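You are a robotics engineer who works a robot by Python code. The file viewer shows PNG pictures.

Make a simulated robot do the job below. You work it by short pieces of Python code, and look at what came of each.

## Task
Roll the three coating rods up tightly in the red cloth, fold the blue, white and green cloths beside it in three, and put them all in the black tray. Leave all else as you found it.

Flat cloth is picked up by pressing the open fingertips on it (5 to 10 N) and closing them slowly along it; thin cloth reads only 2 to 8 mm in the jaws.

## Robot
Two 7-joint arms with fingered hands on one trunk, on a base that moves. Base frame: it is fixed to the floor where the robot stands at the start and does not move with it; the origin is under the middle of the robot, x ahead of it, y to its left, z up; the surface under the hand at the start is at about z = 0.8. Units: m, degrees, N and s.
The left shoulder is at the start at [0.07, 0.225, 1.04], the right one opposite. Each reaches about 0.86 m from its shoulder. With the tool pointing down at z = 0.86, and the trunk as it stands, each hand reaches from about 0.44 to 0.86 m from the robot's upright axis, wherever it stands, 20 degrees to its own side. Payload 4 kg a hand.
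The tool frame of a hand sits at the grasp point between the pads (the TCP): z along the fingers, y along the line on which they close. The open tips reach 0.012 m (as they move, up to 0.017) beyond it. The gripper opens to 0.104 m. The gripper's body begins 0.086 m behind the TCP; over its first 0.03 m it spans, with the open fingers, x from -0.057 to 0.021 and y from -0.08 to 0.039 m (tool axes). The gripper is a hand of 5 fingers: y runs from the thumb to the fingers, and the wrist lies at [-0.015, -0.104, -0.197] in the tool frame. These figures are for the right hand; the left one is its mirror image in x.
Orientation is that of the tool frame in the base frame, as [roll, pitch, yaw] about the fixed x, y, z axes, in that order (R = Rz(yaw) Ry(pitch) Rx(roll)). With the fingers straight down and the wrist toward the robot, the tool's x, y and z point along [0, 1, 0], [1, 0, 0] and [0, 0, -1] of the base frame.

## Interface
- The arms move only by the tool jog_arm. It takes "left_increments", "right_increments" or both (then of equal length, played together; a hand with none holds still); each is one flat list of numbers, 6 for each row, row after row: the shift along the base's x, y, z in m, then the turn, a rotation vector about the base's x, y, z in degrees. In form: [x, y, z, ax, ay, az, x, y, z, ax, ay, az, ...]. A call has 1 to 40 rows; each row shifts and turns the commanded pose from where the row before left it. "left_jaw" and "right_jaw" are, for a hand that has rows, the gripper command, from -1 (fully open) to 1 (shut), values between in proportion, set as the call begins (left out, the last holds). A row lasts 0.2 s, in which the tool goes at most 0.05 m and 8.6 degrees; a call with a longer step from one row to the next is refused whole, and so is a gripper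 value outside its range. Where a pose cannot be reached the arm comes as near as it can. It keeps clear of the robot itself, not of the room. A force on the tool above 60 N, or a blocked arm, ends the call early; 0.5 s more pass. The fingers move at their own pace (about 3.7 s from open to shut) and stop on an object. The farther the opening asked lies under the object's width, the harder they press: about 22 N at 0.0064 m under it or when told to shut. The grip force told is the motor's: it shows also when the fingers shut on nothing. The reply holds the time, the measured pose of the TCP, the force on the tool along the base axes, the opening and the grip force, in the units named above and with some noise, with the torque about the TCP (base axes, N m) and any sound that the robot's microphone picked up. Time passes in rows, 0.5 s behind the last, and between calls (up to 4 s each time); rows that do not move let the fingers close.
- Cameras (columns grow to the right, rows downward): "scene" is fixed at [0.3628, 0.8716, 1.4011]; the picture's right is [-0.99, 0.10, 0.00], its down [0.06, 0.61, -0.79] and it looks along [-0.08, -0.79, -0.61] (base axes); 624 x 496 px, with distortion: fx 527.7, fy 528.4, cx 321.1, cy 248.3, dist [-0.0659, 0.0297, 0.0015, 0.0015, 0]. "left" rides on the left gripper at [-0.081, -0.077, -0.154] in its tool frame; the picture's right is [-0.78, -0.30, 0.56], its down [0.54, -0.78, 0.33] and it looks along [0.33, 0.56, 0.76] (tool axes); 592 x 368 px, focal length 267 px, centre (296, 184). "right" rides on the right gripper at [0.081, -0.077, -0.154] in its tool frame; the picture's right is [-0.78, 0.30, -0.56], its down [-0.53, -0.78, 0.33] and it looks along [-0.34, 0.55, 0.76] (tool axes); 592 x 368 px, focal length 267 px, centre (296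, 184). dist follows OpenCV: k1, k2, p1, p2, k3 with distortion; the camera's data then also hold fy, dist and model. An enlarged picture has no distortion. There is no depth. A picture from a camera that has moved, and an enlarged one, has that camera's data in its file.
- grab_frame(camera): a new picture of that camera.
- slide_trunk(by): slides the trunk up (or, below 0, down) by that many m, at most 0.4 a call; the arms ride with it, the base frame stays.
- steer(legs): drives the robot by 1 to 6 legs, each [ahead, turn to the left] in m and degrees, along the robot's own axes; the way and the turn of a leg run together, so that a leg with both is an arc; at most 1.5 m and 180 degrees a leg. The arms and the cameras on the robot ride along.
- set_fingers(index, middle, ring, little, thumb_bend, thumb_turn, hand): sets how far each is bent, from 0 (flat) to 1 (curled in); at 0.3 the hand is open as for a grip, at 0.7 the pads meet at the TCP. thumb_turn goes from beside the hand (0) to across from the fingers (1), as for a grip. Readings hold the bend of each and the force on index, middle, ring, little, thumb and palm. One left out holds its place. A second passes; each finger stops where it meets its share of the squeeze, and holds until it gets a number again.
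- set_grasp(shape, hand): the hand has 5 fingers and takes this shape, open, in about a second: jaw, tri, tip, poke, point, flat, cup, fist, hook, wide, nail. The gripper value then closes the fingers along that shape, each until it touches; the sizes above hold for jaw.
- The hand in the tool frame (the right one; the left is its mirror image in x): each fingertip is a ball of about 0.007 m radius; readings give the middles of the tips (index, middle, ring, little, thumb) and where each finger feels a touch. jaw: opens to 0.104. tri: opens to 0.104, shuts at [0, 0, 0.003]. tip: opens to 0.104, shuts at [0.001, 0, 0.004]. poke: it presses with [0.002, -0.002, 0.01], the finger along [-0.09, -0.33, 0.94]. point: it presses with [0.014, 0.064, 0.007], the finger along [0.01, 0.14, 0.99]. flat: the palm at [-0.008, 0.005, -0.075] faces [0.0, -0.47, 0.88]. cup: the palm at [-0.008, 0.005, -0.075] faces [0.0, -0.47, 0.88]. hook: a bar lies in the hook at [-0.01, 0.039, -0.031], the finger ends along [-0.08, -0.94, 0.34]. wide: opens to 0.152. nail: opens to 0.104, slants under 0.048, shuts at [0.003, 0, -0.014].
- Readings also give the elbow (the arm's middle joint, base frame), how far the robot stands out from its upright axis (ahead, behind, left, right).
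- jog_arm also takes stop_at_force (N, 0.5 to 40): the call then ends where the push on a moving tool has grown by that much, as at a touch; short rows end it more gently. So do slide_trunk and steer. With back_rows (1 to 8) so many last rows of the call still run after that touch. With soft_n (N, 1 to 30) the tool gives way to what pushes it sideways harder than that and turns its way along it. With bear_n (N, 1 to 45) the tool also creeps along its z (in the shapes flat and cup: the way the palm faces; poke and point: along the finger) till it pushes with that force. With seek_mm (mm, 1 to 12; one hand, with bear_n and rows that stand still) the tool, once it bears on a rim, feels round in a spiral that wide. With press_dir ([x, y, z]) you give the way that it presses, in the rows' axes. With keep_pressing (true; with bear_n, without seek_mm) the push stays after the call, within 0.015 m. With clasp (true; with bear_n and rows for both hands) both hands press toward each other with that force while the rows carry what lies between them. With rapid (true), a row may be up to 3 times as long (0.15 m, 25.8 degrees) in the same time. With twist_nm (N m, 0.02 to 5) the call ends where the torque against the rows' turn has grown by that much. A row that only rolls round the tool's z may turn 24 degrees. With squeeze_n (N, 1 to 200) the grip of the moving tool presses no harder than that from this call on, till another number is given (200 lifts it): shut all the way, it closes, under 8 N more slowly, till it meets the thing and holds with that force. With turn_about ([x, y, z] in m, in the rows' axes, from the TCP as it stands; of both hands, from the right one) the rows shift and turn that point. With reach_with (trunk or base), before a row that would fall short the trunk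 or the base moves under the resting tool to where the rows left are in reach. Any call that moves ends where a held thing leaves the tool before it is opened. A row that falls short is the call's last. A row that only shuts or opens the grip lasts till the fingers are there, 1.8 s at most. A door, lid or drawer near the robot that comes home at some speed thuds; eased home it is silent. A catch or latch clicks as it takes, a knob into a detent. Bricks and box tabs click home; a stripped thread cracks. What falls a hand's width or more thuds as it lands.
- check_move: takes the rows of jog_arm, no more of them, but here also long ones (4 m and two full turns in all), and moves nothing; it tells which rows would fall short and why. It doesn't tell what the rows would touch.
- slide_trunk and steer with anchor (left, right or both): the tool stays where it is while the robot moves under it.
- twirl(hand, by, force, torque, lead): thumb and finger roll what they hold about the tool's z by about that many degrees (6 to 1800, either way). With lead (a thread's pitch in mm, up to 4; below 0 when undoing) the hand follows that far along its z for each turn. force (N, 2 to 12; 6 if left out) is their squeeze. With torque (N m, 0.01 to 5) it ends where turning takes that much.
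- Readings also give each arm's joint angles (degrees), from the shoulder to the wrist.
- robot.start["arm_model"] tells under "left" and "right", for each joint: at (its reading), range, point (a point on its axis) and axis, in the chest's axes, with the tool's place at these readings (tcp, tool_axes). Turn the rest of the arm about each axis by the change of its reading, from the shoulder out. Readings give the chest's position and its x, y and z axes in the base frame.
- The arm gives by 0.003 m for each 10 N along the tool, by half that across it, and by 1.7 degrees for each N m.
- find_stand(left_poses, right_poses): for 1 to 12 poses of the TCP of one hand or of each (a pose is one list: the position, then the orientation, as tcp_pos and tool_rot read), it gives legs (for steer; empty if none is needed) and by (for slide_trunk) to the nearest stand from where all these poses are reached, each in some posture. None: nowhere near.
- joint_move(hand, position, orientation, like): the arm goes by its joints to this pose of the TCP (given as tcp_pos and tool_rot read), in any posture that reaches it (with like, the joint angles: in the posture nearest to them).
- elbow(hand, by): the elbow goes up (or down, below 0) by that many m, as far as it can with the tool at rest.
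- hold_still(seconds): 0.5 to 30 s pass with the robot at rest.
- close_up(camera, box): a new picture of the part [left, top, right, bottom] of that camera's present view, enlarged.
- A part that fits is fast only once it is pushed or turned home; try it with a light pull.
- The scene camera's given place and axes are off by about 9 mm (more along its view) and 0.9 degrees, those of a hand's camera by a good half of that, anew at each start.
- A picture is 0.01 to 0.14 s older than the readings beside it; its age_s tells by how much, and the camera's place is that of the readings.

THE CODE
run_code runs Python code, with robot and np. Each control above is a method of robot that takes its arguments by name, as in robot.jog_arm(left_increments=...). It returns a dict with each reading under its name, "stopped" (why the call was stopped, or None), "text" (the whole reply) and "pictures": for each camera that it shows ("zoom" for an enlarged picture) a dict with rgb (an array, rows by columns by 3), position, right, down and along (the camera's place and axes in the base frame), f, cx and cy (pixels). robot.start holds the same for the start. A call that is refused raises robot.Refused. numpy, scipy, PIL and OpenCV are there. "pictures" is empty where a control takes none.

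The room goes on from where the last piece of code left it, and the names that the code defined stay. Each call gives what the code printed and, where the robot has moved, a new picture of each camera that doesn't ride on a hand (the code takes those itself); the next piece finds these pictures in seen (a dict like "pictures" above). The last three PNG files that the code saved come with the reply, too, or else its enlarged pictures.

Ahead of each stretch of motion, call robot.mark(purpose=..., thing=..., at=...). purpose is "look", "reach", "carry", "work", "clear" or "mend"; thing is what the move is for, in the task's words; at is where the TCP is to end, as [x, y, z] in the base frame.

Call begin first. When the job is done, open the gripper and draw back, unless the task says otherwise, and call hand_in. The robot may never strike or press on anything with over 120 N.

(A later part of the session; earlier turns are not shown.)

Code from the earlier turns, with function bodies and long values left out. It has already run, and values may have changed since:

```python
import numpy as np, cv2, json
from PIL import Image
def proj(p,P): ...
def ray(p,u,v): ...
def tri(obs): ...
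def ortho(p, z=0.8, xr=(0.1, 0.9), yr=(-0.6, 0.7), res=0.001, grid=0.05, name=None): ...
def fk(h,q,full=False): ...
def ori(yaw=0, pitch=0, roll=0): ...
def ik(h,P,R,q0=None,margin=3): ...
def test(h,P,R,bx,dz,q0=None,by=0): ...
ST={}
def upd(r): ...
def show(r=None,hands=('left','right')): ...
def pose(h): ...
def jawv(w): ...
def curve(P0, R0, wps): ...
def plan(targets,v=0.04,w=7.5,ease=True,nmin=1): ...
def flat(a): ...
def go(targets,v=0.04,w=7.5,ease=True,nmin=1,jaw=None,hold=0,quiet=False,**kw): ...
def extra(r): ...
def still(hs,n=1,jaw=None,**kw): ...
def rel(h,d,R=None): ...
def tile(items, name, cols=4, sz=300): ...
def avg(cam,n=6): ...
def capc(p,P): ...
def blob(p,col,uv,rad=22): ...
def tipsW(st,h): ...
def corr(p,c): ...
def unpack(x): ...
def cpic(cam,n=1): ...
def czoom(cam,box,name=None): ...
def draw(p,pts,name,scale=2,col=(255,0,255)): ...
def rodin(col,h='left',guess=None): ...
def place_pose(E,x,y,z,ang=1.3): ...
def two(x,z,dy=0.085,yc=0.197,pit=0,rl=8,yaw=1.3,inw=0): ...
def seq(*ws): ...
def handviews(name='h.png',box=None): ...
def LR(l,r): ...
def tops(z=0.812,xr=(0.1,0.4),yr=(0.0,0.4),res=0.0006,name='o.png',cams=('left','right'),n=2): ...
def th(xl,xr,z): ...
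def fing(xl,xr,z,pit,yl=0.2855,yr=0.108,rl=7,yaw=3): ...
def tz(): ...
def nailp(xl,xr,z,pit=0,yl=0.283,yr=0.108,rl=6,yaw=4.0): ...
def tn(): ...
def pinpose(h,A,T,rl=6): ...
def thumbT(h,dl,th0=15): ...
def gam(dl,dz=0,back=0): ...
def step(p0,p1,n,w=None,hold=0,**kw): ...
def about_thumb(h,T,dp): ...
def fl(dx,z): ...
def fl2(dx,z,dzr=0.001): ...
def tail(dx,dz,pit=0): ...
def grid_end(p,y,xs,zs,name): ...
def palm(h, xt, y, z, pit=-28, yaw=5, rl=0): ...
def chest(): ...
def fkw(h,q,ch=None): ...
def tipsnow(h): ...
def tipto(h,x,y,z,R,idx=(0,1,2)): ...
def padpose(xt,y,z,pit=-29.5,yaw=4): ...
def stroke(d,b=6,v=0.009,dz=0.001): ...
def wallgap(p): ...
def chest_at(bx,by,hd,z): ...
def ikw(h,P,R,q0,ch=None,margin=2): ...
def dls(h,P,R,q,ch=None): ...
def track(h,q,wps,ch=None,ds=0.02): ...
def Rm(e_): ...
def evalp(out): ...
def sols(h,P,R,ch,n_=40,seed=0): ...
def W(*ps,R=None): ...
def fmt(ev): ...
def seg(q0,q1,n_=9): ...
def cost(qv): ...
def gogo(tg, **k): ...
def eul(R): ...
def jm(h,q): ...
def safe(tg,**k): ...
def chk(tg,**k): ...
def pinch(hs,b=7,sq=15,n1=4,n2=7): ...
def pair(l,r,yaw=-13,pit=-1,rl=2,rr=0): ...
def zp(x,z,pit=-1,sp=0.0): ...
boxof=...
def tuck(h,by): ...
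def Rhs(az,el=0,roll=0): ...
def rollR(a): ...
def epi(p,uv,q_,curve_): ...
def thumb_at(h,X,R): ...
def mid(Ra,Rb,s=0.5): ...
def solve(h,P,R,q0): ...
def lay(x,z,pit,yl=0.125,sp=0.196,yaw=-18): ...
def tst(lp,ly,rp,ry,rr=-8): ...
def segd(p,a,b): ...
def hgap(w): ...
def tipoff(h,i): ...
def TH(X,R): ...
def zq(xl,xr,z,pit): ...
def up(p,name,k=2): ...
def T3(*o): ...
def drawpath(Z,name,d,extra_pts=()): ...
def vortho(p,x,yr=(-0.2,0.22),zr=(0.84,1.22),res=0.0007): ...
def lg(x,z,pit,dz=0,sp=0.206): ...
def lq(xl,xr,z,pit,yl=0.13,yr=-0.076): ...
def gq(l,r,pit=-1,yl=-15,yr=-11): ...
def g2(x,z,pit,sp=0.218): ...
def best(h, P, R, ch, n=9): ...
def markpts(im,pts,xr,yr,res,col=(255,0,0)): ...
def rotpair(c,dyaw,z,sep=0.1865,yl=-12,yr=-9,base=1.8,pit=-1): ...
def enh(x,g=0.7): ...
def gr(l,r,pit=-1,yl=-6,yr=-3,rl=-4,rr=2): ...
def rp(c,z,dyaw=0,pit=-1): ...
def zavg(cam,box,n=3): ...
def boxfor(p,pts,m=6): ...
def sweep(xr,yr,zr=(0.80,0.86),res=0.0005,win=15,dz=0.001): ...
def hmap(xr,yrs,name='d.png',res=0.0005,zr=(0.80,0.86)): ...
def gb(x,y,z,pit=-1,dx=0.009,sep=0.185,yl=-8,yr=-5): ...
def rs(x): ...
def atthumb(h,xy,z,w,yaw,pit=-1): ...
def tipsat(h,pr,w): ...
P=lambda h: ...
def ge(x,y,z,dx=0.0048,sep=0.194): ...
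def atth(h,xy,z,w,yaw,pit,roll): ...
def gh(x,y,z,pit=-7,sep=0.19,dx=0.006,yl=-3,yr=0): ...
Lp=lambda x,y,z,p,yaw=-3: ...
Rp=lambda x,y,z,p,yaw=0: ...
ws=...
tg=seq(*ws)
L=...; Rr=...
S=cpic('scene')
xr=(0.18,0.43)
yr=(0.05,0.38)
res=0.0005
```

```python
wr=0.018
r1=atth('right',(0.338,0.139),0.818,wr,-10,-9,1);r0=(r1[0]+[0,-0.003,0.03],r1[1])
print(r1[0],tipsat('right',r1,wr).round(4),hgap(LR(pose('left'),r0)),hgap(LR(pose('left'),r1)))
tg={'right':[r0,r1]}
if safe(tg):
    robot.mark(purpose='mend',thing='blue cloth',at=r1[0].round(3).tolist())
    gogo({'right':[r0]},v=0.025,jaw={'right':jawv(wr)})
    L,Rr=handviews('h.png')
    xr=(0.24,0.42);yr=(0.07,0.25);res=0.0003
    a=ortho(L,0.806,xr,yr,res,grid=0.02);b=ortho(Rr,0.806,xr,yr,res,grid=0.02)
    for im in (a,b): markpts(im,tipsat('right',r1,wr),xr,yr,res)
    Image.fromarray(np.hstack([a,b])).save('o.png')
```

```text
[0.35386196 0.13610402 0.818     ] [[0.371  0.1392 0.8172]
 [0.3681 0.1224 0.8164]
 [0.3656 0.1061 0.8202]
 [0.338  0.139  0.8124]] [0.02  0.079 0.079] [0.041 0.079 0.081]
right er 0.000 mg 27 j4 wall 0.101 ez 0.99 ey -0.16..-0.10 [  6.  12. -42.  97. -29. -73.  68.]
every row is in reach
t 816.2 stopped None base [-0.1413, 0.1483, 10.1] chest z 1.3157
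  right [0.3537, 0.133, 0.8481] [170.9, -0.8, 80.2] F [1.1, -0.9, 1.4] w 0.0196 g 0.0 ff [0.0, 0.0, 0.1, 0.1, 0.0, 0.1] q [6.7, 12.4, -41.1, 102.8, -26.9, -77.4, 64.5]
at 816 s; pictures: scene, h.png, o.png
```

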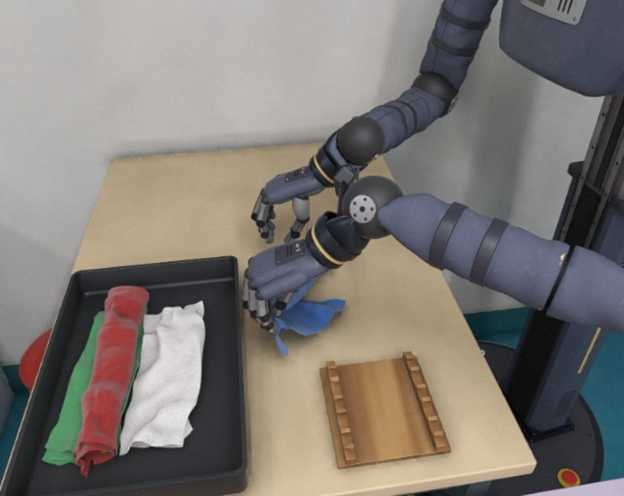

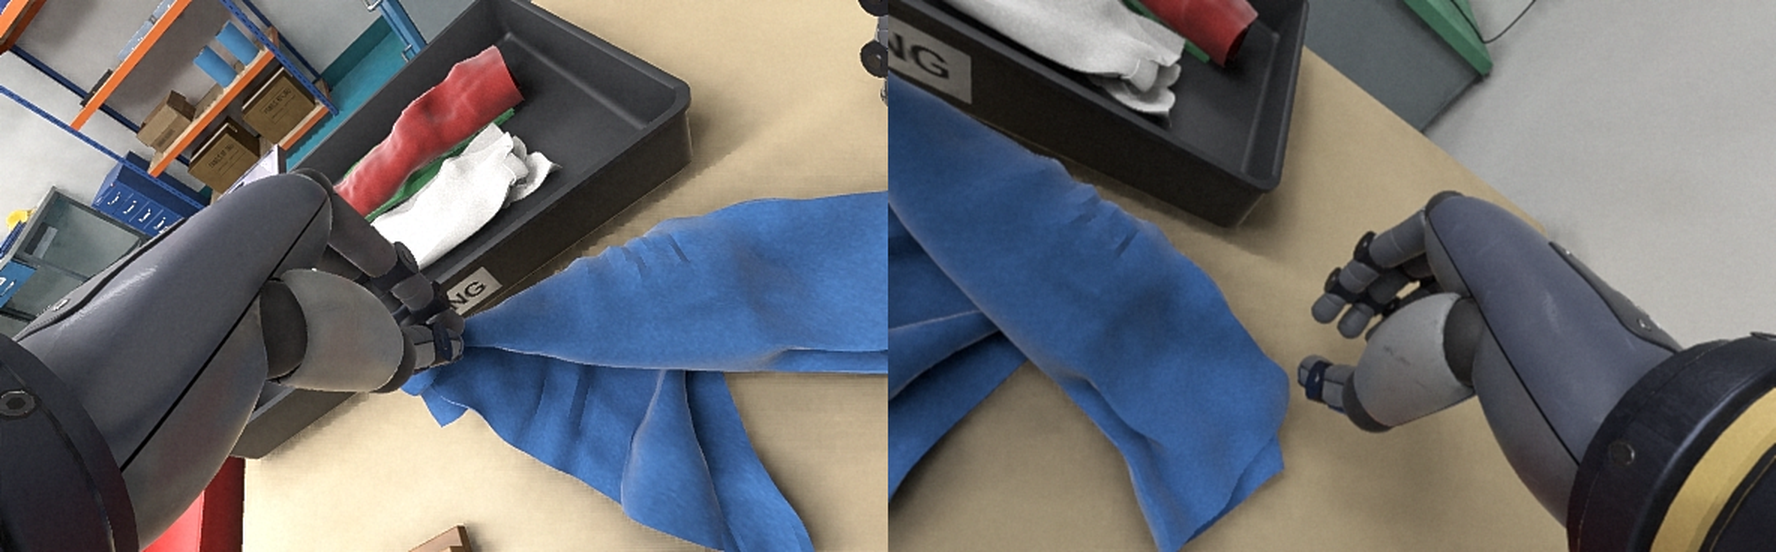

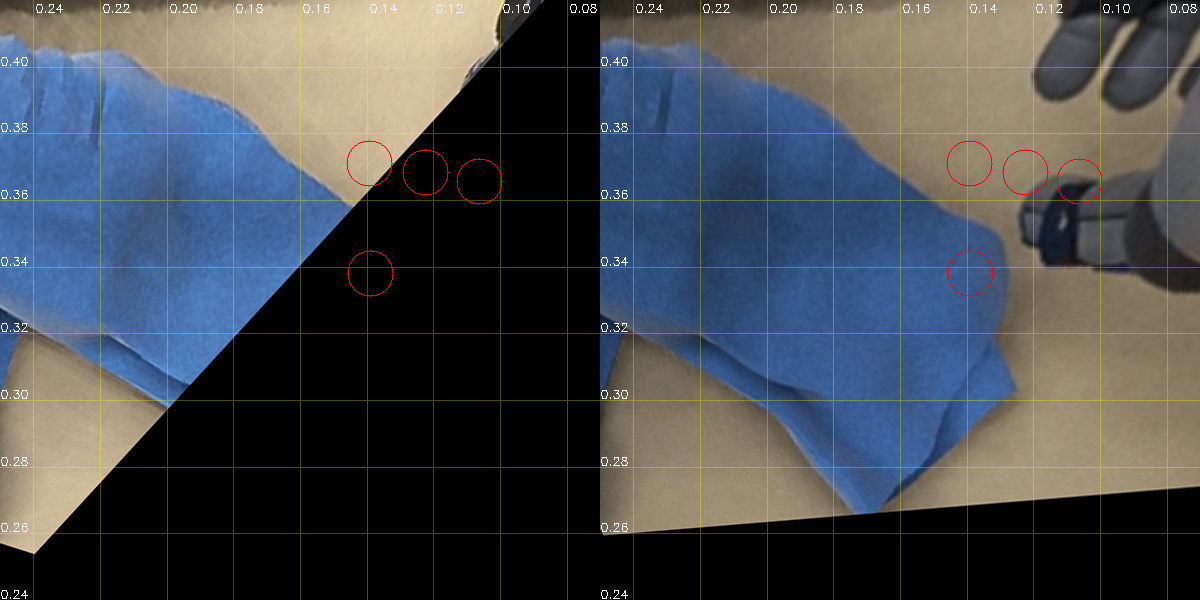

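```python
c=czoom('right',boxof(Rr,[0.33,0.145,0.808],70),'z2.png')
gogo({'right':[r1]},v=0.012)
still(['right'],3,bear_n=4,press_dir=[0,0,-1])
go({'left':[Lp(0.345,0.32,0.868,-7)]},v=0.015)
ar=np.array([[0.0055,-0.0045,0,0,0,1.0]]*9,float).ravel().tolist()
r=upd(robot.jog_arm(right_increments=ar,bear_n=4,press_dir=[0,0,-1]));show();extra(r)
print(tipsW(ST,'right').round(3).tolist(),ST['right_elbow'])
L,Rr=handviews('h.png')
xr=(0.24,0.44);yr=(0.05,0.27);res=0.0003
a=ortho(L,0.806,xr,yr,res,grid=0.02);b=ortho(Rr,0.806,xr,yr,res,grid=0.02)
Image.fromarray(np.hstack([a,b])).save('o.png')
```

```text
t 817.4 stopped None base [-0.1413, 0.1483, 10.1] chest z 1.3155
  right [0.3539, 0.1363, 0.8181] [170.9, -0.9, 79.7] F [0.4, 0.2, 1.6] w 0.0191 g 0.1 ff [0.0, 0.0, 0.0, 0.0, 0.0, 0.0] q [6.7, 11.9, -42.3, 97.2, -28.5, -73.5, 68.6]
t 818.4 stopped None base [-0.1413, 0.1483, 10.1] chest z 1.3155
  right [0.3535, 0.1365, 0.816] [170.9, -0.9, 79.7] F [1.1, 0.4, 1.6] w 0.0191 g 0.1 ff [0.1, 0.1, 0.0, 0.0, 0.0, 0.0] q [6.6, 11.9, -42.4, 96.9, -28.7, -73.2, 68.8]
t 819.5 stopped None base [-0.1413, 0.1483, 10.1] chest z 1.3155
  left [0.3449, 0.3198, 0.868] [172.8, 3.3, 87.0] F [0.5, 0.4, 2.0] w 0.0 g 15.3 ff [0.1, 0.1, 0.1, 0.0, 0.1, 0.0] q [20.9, 28.8, -51.3, 104.0, 6.2, -58.9, 46.6]
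t 821.9 stopped None base [-0.1413, 0.1483, 10.1] chest z 1.3155
  left [0.3451, 0.3193, 0.8679] [172.8, 3.3, 87.0] F [1.1, -1.6, 1.6] w 0.0 g 15.1 ff [0.0, 0.1, 0.0, 0.1, 0.0, 0.0] q [21.0, 28.7, -51.3, 104.0, 6.3, -58.8, 46.6]
  right [0.4031, 0.0972, 0.8159] [171.1, -1.6, 88.5] F [-1.8, 2.9, 3.4] w 0.0196 g 0.1 ff [0.0, 0.0, 0.0, 0.0, 0.0, 0.0] q [10.7, 20.3, -39.1, 94.9, -15.0, -61.9, 60.1]
[[0.419, 0.103, 0.815], [0.419, 0.086, 0.814], [0.42, 0.07, 0.818], [0.419, 0.053, 0.829], [0.386, 0.099, 0.81]] [0.058, -0.147, 1.01]
at 822 s; pictures: scene, z2.png, h.png, o.png
```

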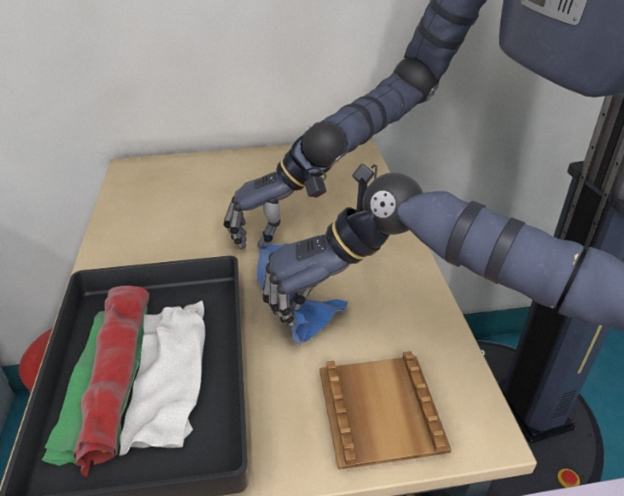

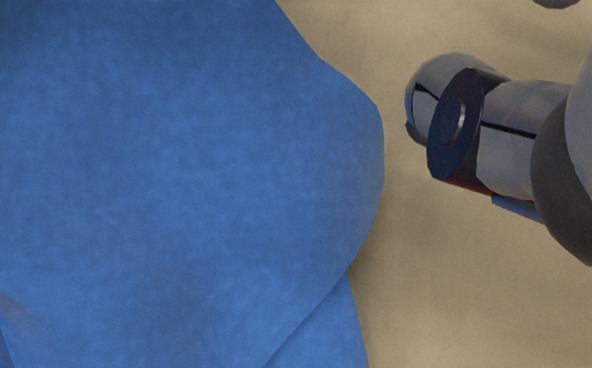

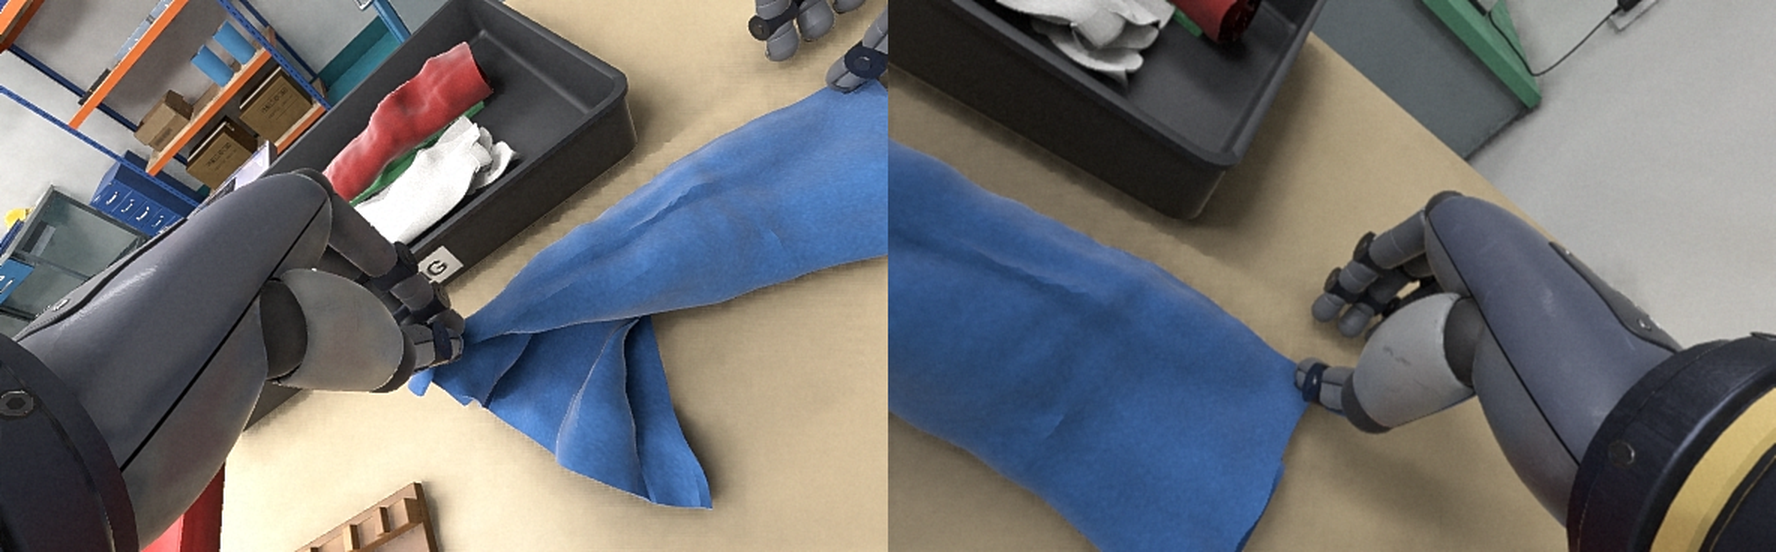

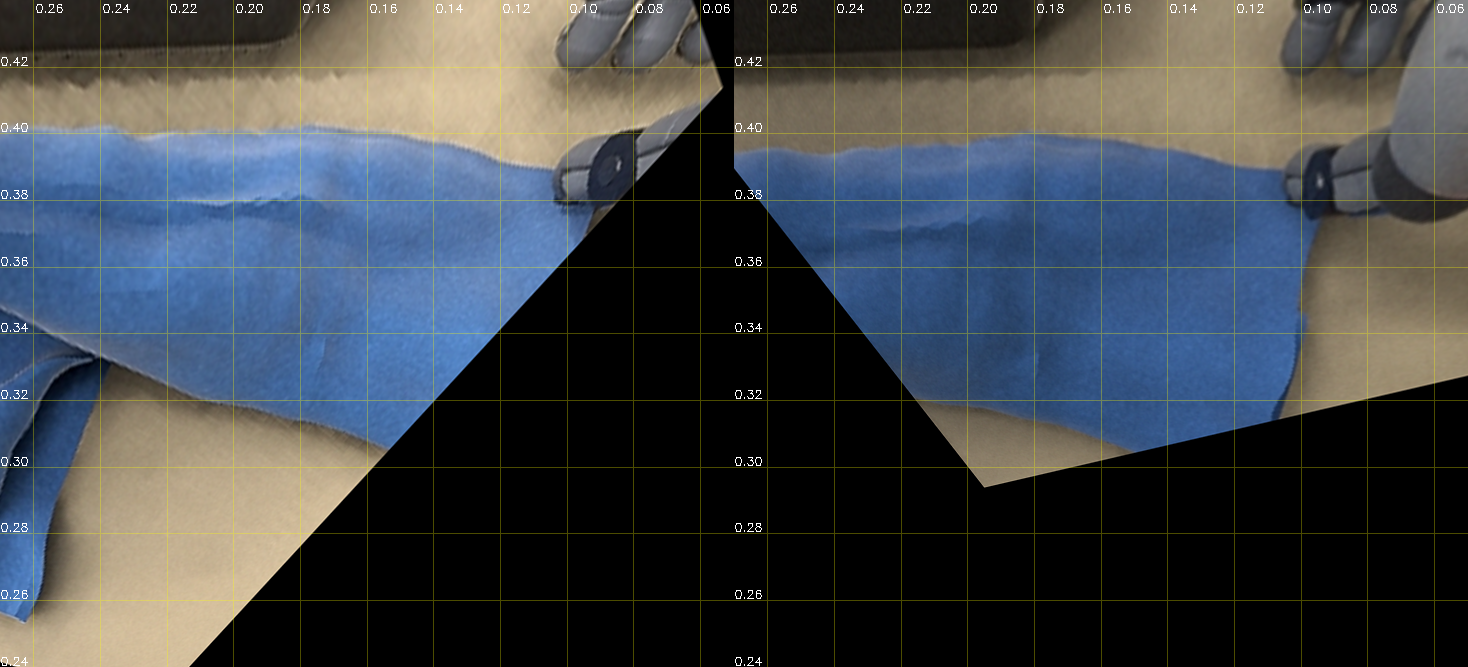

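```python
wr=0.034
r1=atth('right',(0.3365,0.120),0.817,wr,0,0.5,0);r0=(r1[0]+[0,0,0.024],r1[1])
Pr,RRn=pose('right')
tg={'right':[(Pr+[-0.003,0,0.018],RRn),r0,r1]}
print(tipsat('right',r1,wr).round(4),hgap(LR(pose('left'),r0)))
if safe(tg):
    robot.mark(purpose='mend',thing='blue cloth',at=r1[0].round(3).tolist())
    gogo({'right':[(Pr+[-0.003,0,0.018],RRn),r0]},v=0.014,jaw={'right':jawv(wr)})
    L,Rr=handviews('h.png')
    xr=(0.28,0.44);yr=(0.06,0.22);res=0.0003
    a=ortho(L,0.804,xr,yr,res,grid=0.02);b=ortho(Rr,0.804,xr,yr,res,grid=0.02)
    for im in (a,b): markpts(im,tipsat('right',r1,wr),xr,yr,res)
    Image.fromarray(np.hstack([a,b])).save('o.png')
    c=czoom('right',boxof(Rr,[0.355,0.125,0.806],75),'z2.png')
```

```text
[[0.3853 0.126  0.8133]
 [0.3853 0.109  0.8128]
 [0.3863 0.0925 0.8168]
 [0.3365 0.12   0.8142]] [0.036 0.089 0.087]
right er 0.000 mg 38 j6 wall 0.109 ez 1.01 ey -0.15..-0.13 [ 11.  18. -41.  98.  -8. -73.  55.]
every row is in reach
t 823.6 stopped None base [-0.1413, 0.1483, 10.1] chest z 1.3155
  right [0.3611, 0.1184, 0.8391] [-179.6, 0.3, 90.4] F [0.5, 0.3, 0.7] w 0.0344 g 0.0 ff [0.1, 0.0, 0.0, 0.1, 0.0, 0.1] q [11.8, 18.6, -39.8, 102.0, -7.0, -76.1, 53.0]
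at 824 s; pictures: scene, h.png, o.png, z2.png
```

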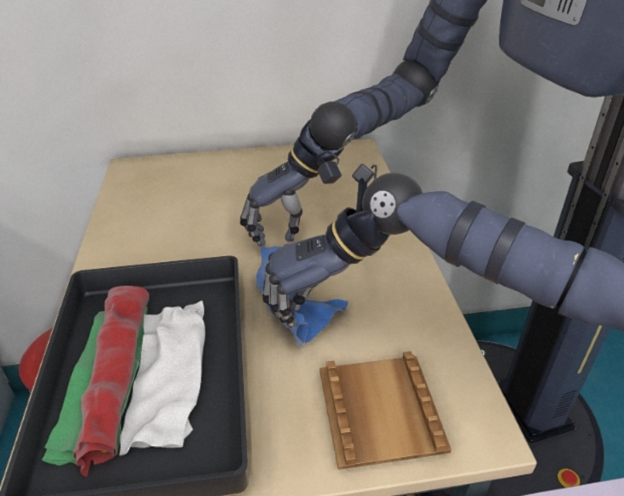

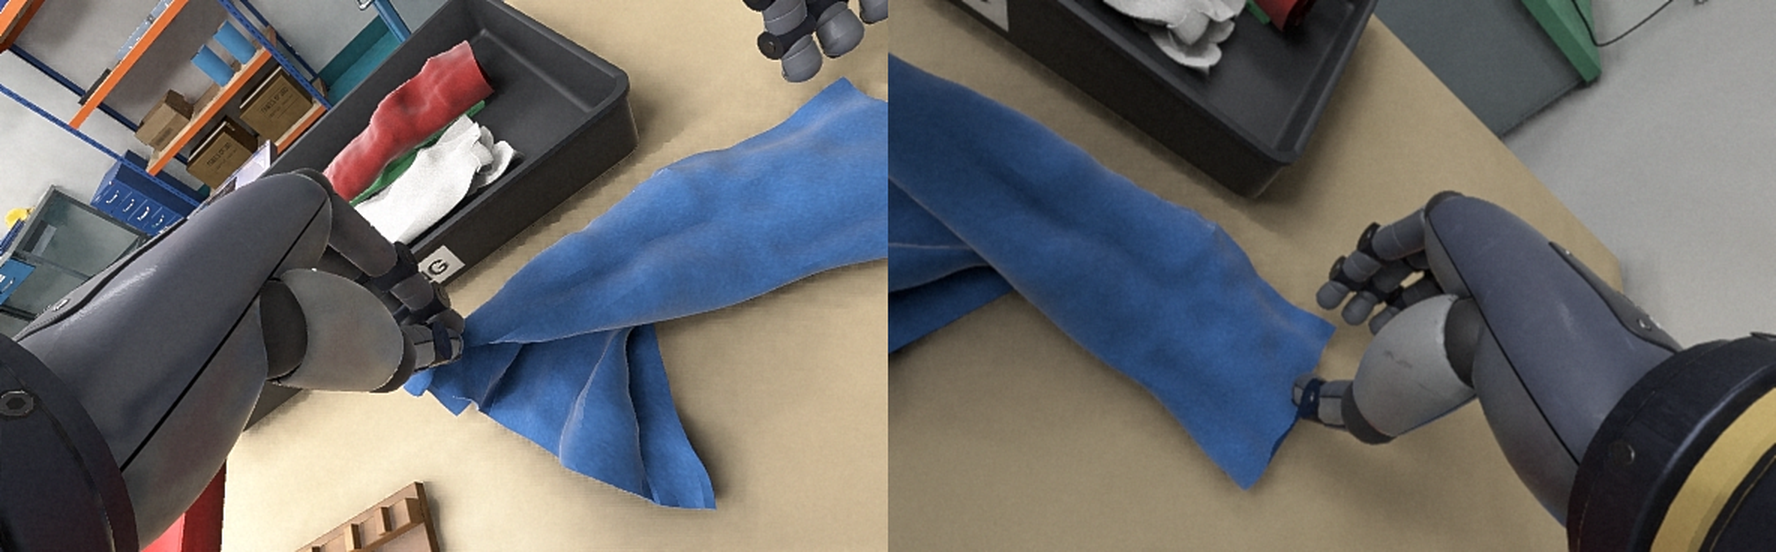

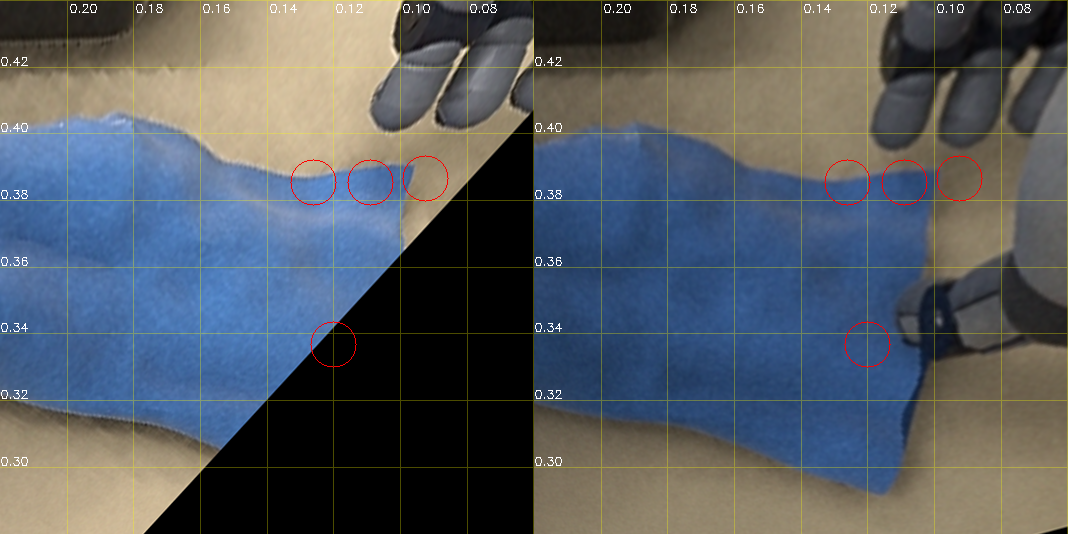

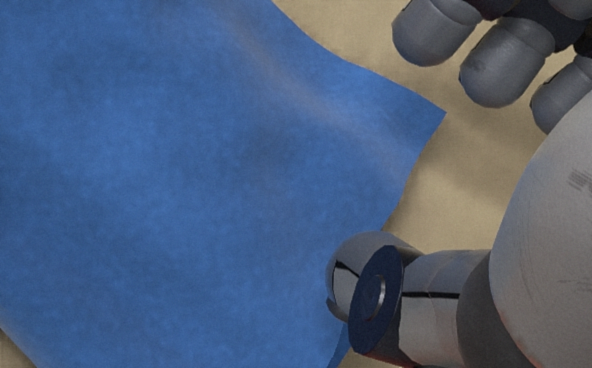

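```python
r1=atth('right',(0.3335,0.119),0.817,wr,0,0.5,0)
gogo({'right':[r1]},v=0.012)
pinch(['right'],b=8,sq=12,n1=4,n2=7)
if ST['right_grasp_force']>8:
    go({'right':[(np.array([0.357,0.119,0.868]),ori(0,-4,0))]},v=0.012)
print(tipsW(ST,'right').round(4).tolist())
L,Rr=handviews('h.png')
c=czoom('right',boxof(Rr,[0.355,0.122,0.85],85))
d=czoom('left',[440,0,592,150])
Image.fromarray(np.hstack([rs(d),rs(c)])).save('z2.png')
```

```text
t 824.5 stopped None base [-0.1413, 0.1483, 10.1] chest z 1.3155
  right [0.3587, 0.1187, 0.8169] [-179.5, 0.4, 89.9] F [0.5, -0.7, 1.6] w 0.0344 g 0.0 ff [0.0, 0.0, 0.0, 0.1, 0.1, 0.0] q [10.8, 17.9, -40.2, 98.7, -8.7, -72.9, 54.4]
t 825.4 stopped None base [-0.1413, 0.1483, 10.1] chest z 1.3156
  right [0.3589, 0.1192, 0.8151] [-179.5, 0.3, 89.9] F [-0.1, -1.1, 7.2] w 0.0346 g 0.0 ff [0.0, 0.0, 0.0, 0.0, 0.0, 0.0] q [10.8, 17.7, -40.2, 98.2, -8.7, -72.5, 54.4]
right [0.8112 0.8109 0.8146 0.8129]
t 828.8 stopped None base [-0.1413, 0.1483, 10.1] chest z 1.3155
  right [0.3582, 0.1203, 0.8154] [-179.5, 0.1, 90.0] F [-0.4, 0.2, 7.3] w 0.0 g 11.4 ff [0.0, 0.0, 0.0, 0.0, 0.1, 0.0] q [10.7, 17.7, -40.2, 98.3, -8.6, -72.4, 54.4]
right [[0.358, 0.127, 0.811], [0.359, 0.109, 0.813], [0.358, 0.093, 0.816], [0.347, 0.12, 0.813]]
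t 830.4 stopped None base [-0.1413, 0.1483, 10.1] chest z 1.3155
  right [0.3575, 0.1177, 0.8639] [176.1, 0.1, 89.9] F [0.3, 0.0, -1.4] w 0.0 g 11.9 ff [0.0, 0.0, 0.1, 0.0, 0.0, 0.0] q [9.8, 19.0, -39.5, 107.5, -11.5, -77.3, 53.8]
[[0.3595, 0.124, 0.8603], [0.3582, 0.1064, 0.8612], [0.3568, 0.0901, 0.8644], [0.3582, 0.076, 0.8764], [0.3461, 0.1177, 0.8601]]
at 830 s; pictures: scene, h.png, z2.png
```

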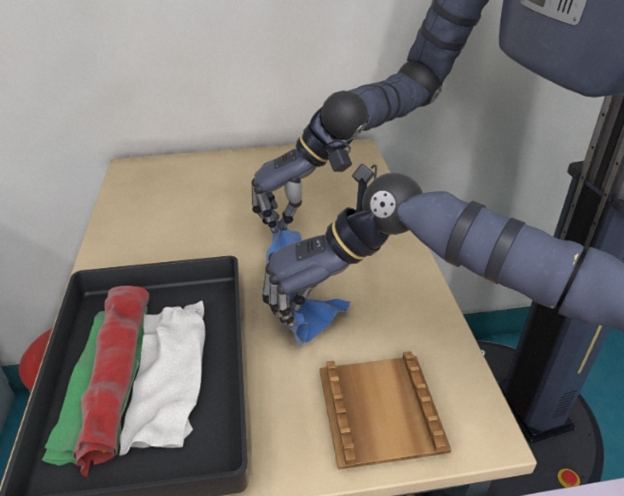

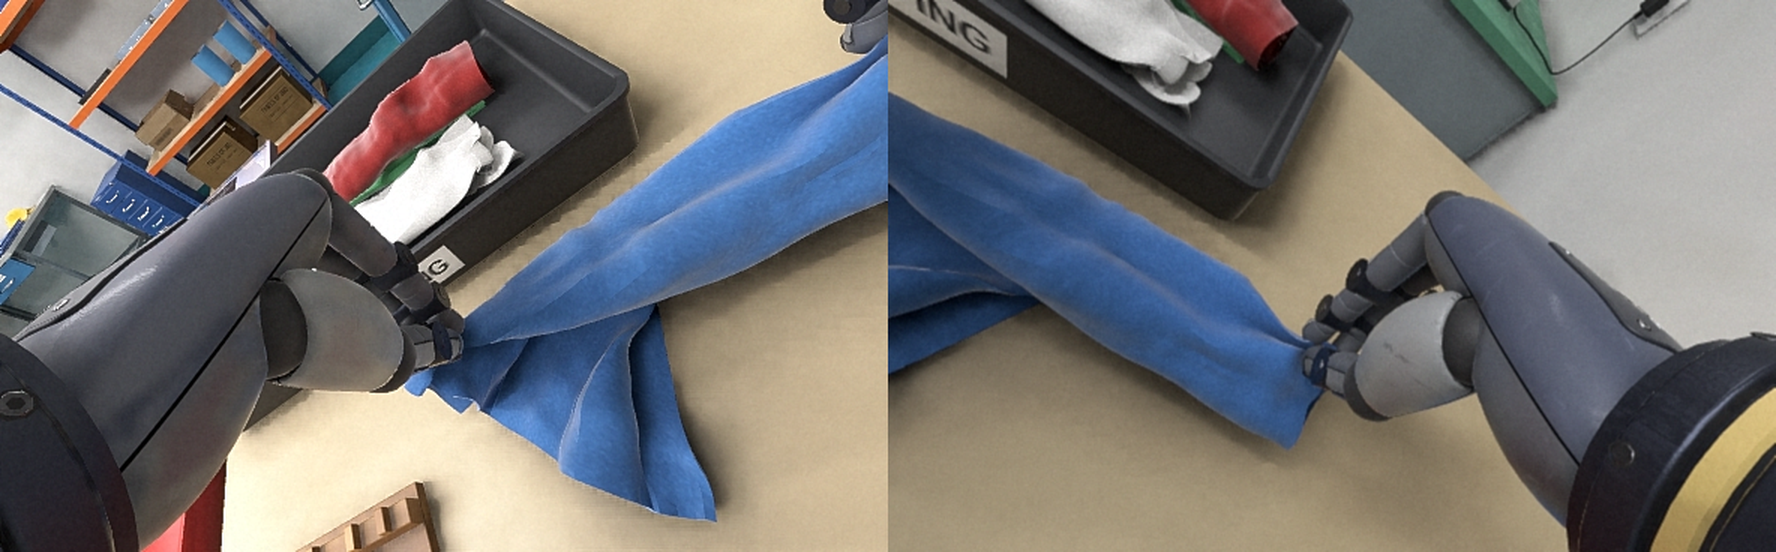

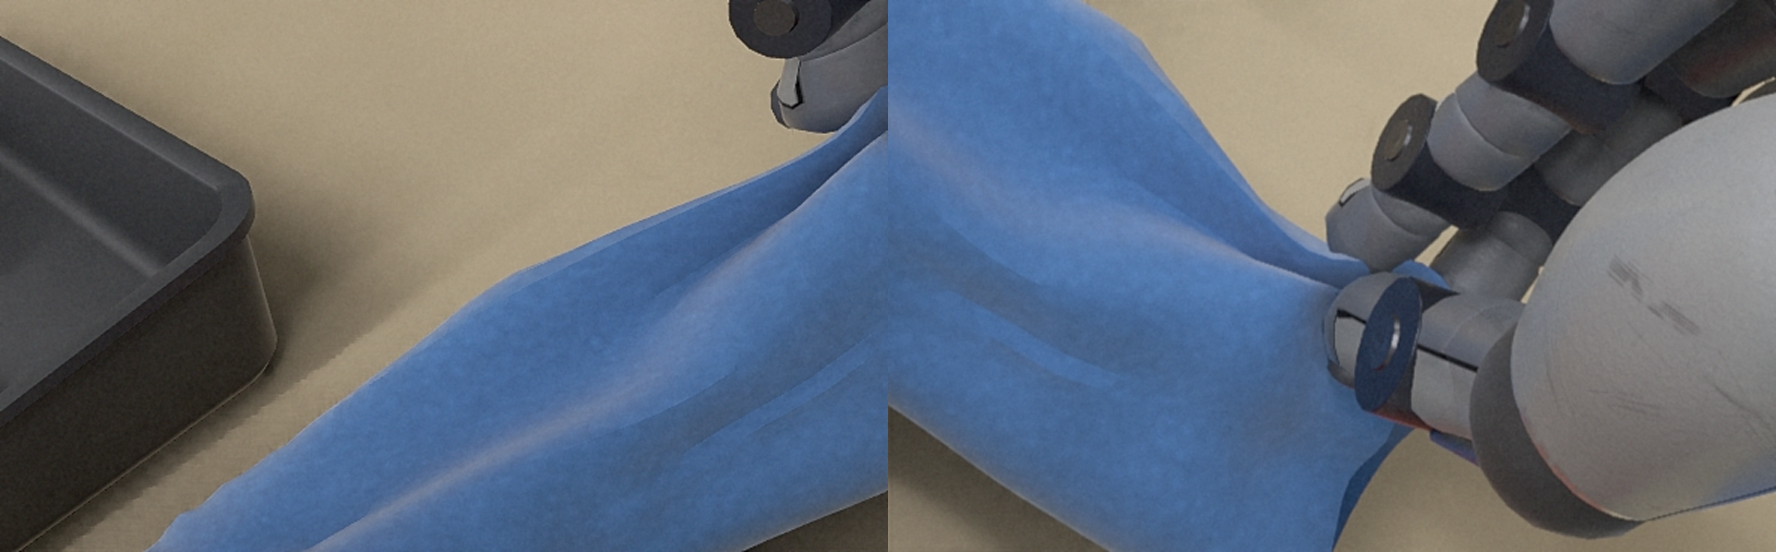

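```python
ws=[gh(0.357,0.217,0.91,-8,sep=0.196),gh(0.36,0.215,0.96,-13,sep=0.196)]
tg=seq(*ws)
if safe(tg):
    robot.mark(purpose='mend',thing='blue cloth',at=[0.372,0.31,1.05])
    go(tg,v=0.016)
    L,Rr=handviews('h.png')
    Z=czoom('scene',[200,150,400,370],'z.png')
```

```text
left er 0.000 mg 29 j4 wall 0.608 ez 1.05 ey 0.55..0.55 [ 25.  29. -49. 115.   7. -68.  47.]
right er 0.000 mg 23 j4 wall 0.115 ez 1.01 ey -0.14..-0.14 [ 12.  20. -39. 121. -15. -85.  52.]
every row is in reach
t 832.5 stopped None base [-0.1413, 0.1483, 10.1] chest z 1.3157
  left [0.3565, 0.3129, 0.9598] [167.3, 2.6, 86.8] F [0.8, 1.0, 0.5] w 0.0 g 14.7 ff [0.0, 0.0, 0.0, 0.0, 0.0, 0.0] q [24.8, 28.9, -48.4, 115.1, 6.9, -68.8, 45.7]
  right [0.363, 0.1172, 0.96] [166.8, -1.3, 90.1] F [-0.9, -0.2, -1.5] w 0.0 g 11.9 ff [0.1, 0.0, 0.1, 0.0, 0.1, 0.1] q [11.5, 20.2, -38.9, 121.3, -15.5, -84.7, 52.1]
at 833 s; pictures: scene, h.png, z.png
```

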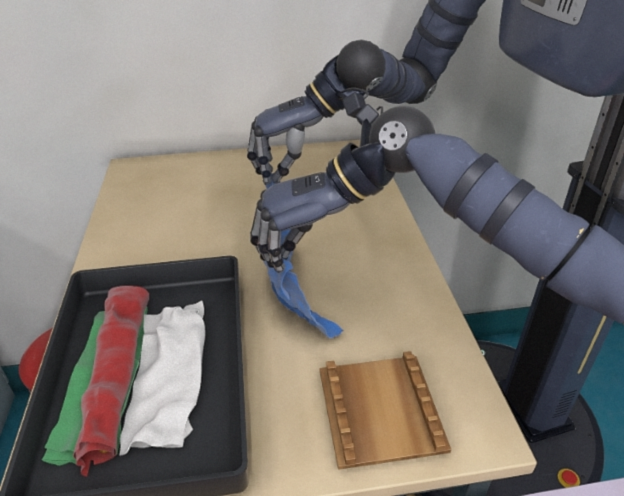

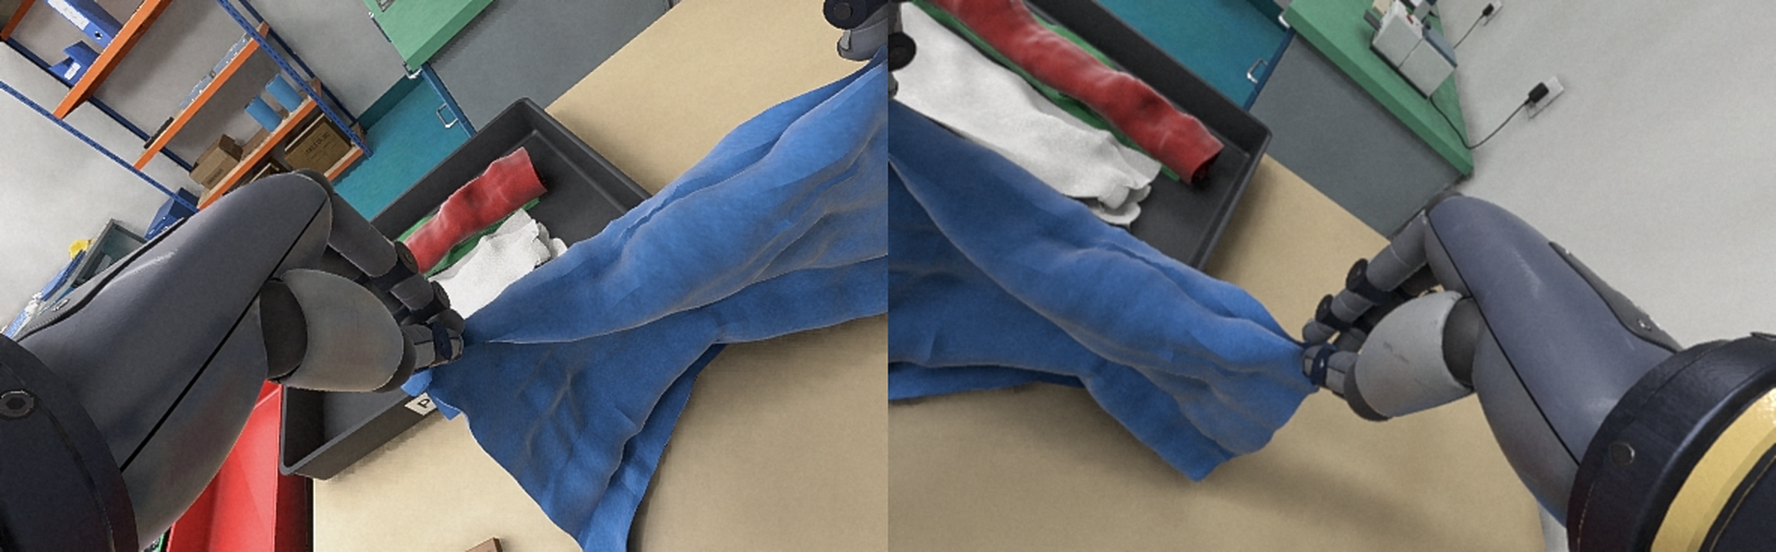

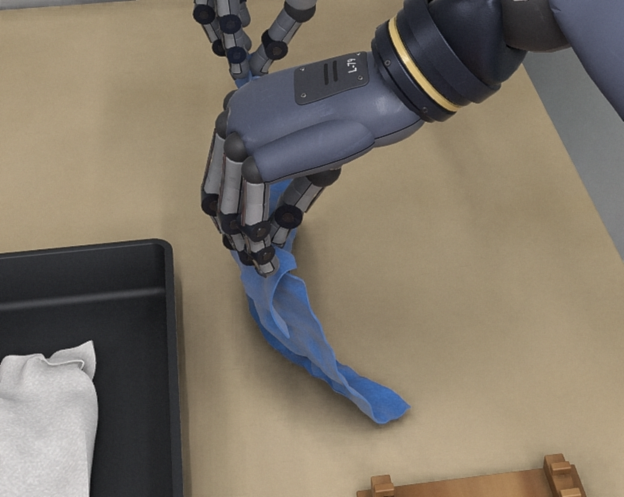

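```python
ws=[gh(0.367,0.215,1.01,-18,sep=0.196),gh(0.375,0.215,1.05,-22,sep=0.196)]
tg=seq(*ws)
if safe(tg):
    go(tg,v=0.016)
    L,Rr=handviews('h.png')
    Z=czoom('scene',[200,110,400,370],'z.png')
```

```text
left er 0.000 mg 21 j4 wall 0.608 ez 1.05 ey 0.55..0.56 [ 29.  29. -45. 123.   5. -73.  46.]
right er 0.000 mg 15 j4 wall 0.116 ez 1.01 ey -0.14..-0.13 [ 18.  19. -39. 129. -19. -92.  48.]
every row is in reach
t 834.5 stopped None base [-0.1413, 0.1483, 10.1] chest z 1.315
  left [0.3722, 0.3129, 1.0506] [157.9, 3.1, 87.1] F [0.2, 0.2, -0.9] w 0.0 g 14.4 ff [0.0, 0.1, 0.0, 0.0, 0.0, 0.1] q [29.4, 28.9, -45.4, 123.2, 5.4, -73.2, 46.6]
  right [0.378, 0.1166, 1.05] [158.1, -0.7, 90.0] F [-1.0, -0.2, -1.2] w 0.0 g 11.8 ff [0.0, 0.0, 0.0, 0.0, 0.0, 0.0] q [18.2, 19.0, -38.7, 129.1, -18.4, -92.2, 47.7]
at 836 s; pictures: scene, h.png, z.png
```

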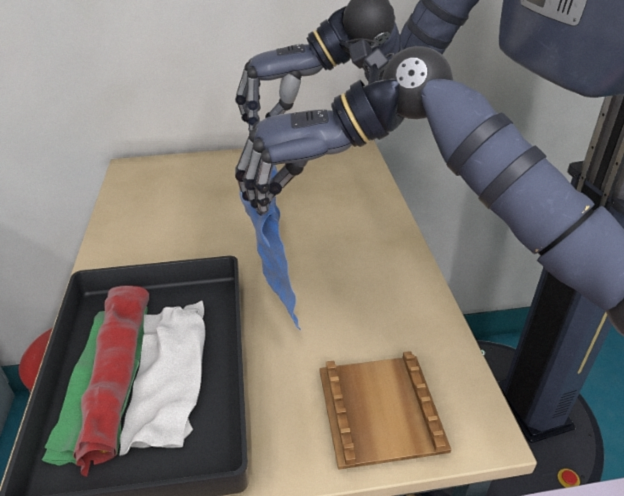

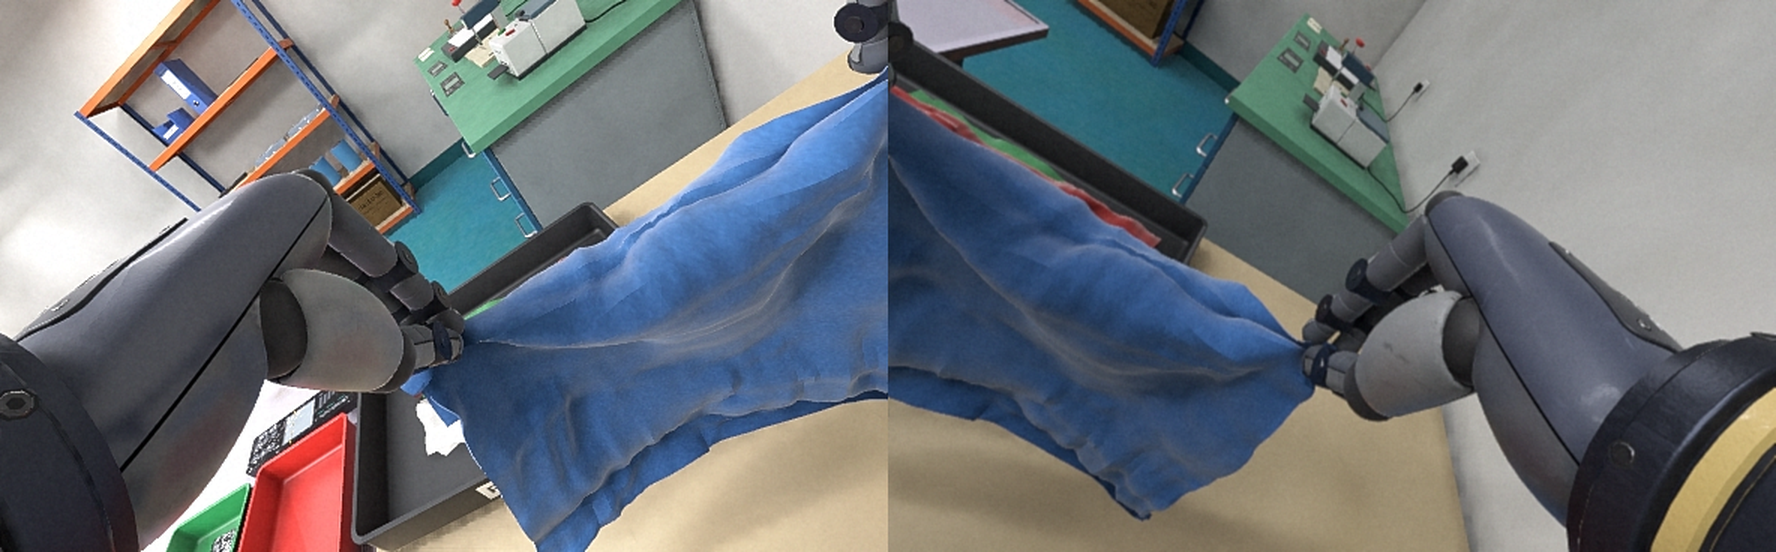

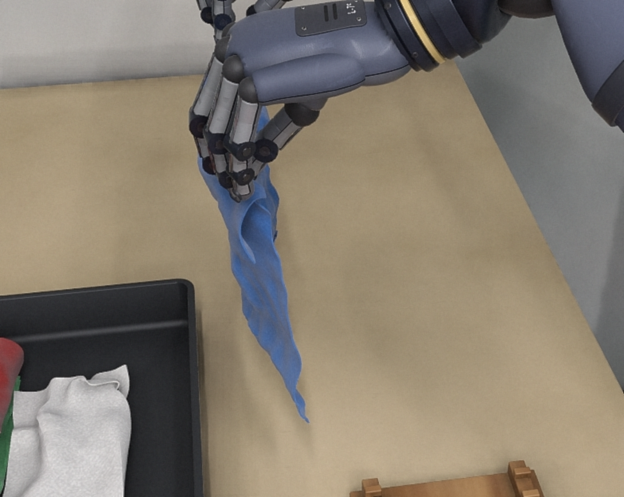

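```python
S=cpic('scene')
X,er=tri([(Z,308,422),(L,543/1.5,551/1.5)]);print('BL?',X.round(3),er)
for y in (0.30,0.32,0.34,0.36):
    d=ray(Z,308,422);t=(y-Z['position'][1])/d[1];print(y,(Z['position']+t*d).round(3))
d=ray(Rr,(1150-888)/1.5,515/1.5)
for z in (0.81,0.83,0.85):
    t=(z-Rr['position'][2])/d[2];print('BR',(Rr['position']+t*d).round(3))
a=vortho(L,0.362,(0.05,0.38),(0.78,1.07),0.0005);b=vortho(Rr,0.362,(0.05,0.38),(0.78,1.07),0.0005)
Image.fromarray(np.hstack([a,b])).save('o.png')
ZL=czoom('left',[300,220,592,368],'zl.png');ZR=czoom('right',[0,200,280,368],'zr.png')
```

```text
BL? [0.342 0.366 0.863] [0.0034421361717667494, 0.0034421361717667546]
0.3 [0.335 0.3   0.79 ]
0.32 [0.336 0.32  0.812]
0.34 [0.337 0.34  0.833]
0.36 [0.338 0.36  0.854]
BR [0.371 0.106 0.81 ]
BR [0.363 0.111 0.83 ]
BR [0.356 0.116 0.85 ]
at 836 s; pictures: o.png, zl.png, zr.png
```

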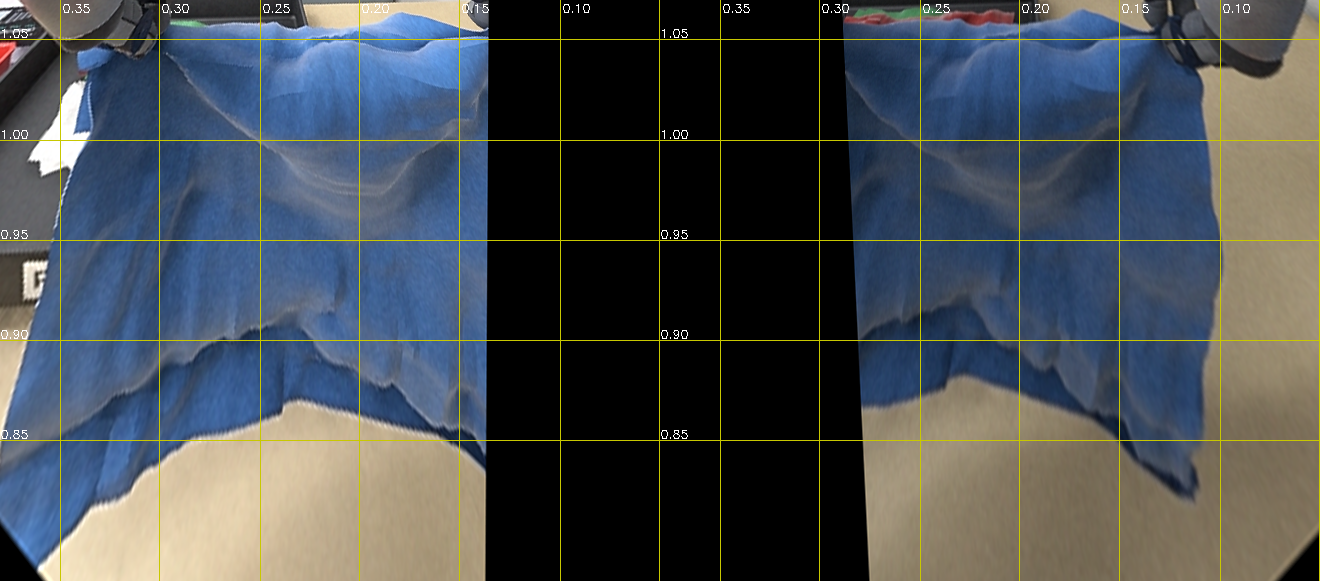

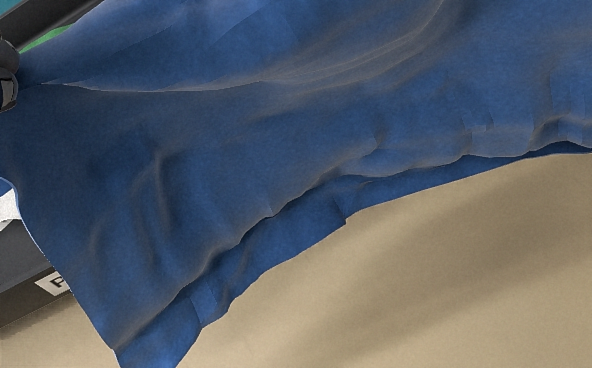

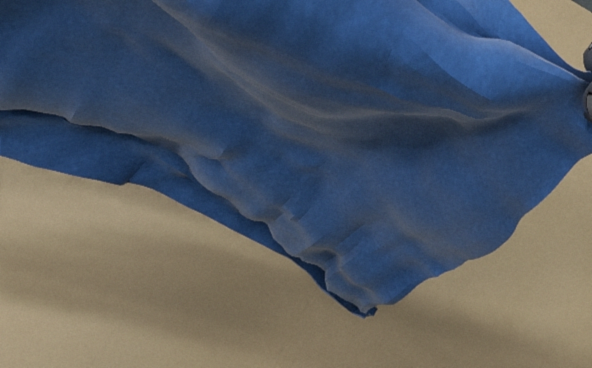

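```python
ws=[gh(0.378,0.21,1.03,-21,sep=0.198),gh(0.34,0.205,1.0,-19,sep=0.198),gh(0.26,0.20,0.92,-13,sep=0.198),gh(0.175,0.197,0.84,-7,sep=0.198)]
tg=seq(*ws)
if safe(tg):
    robot.mark(purpose='mend',thing='blue cloth',at=[0.172,0.296,0.84])
    go(tg,v=0.02)
    print(ST['right_elbow'])
    L,Rr=handviews('h.png')
    S=cpic('scene');ortho(S,0.805,(0.1,0.45),(0.0,0.42),0.0005,name='o.png')
```

```text
left er 0.000 mg 17 j4 wall 0.597 ez 1.04 ey 0.55..0.57 [ -3.  38. -56. 124. -18. -61.  60.]
right er 0.000 mg 13 j4 wall 0.060 ez 1.01 ey -0.20..-0.14 [-15.  27. -51. 125. -37. -76.  71.]
every row is in reach
t 840.0 stopped None base [-0.1413, 0.1483, 10.1] chest z 1.3158
  left [0.172, 0.2958, 0.84] [173.1, 2.8, 87.1] F [0.2, -0.8, 2.1] w 0.0 g 15.4 ff [0.1, 0.0, 0.1, 0.0, 0.1, 0.0] q [-2.6, 37.4, -56.8, 123.5, -18.2, -61.3, 60.2]
  right [0.1777, 0.0979, 0.84] [173.0, -1.2, 89.7] F [0.2, 0.6, 0.5] w 0.0 g 12.3 ff [0.1, 0.0, 0.0, 0.1, 0.0, 0.0] q [-15.1, 27.4, -51.6, 124.4, -36.6, -76.3, 71.4]
[-0.073, -0.206, 1.023]
at 840 s; pictures: scene, h.png, o.png
```

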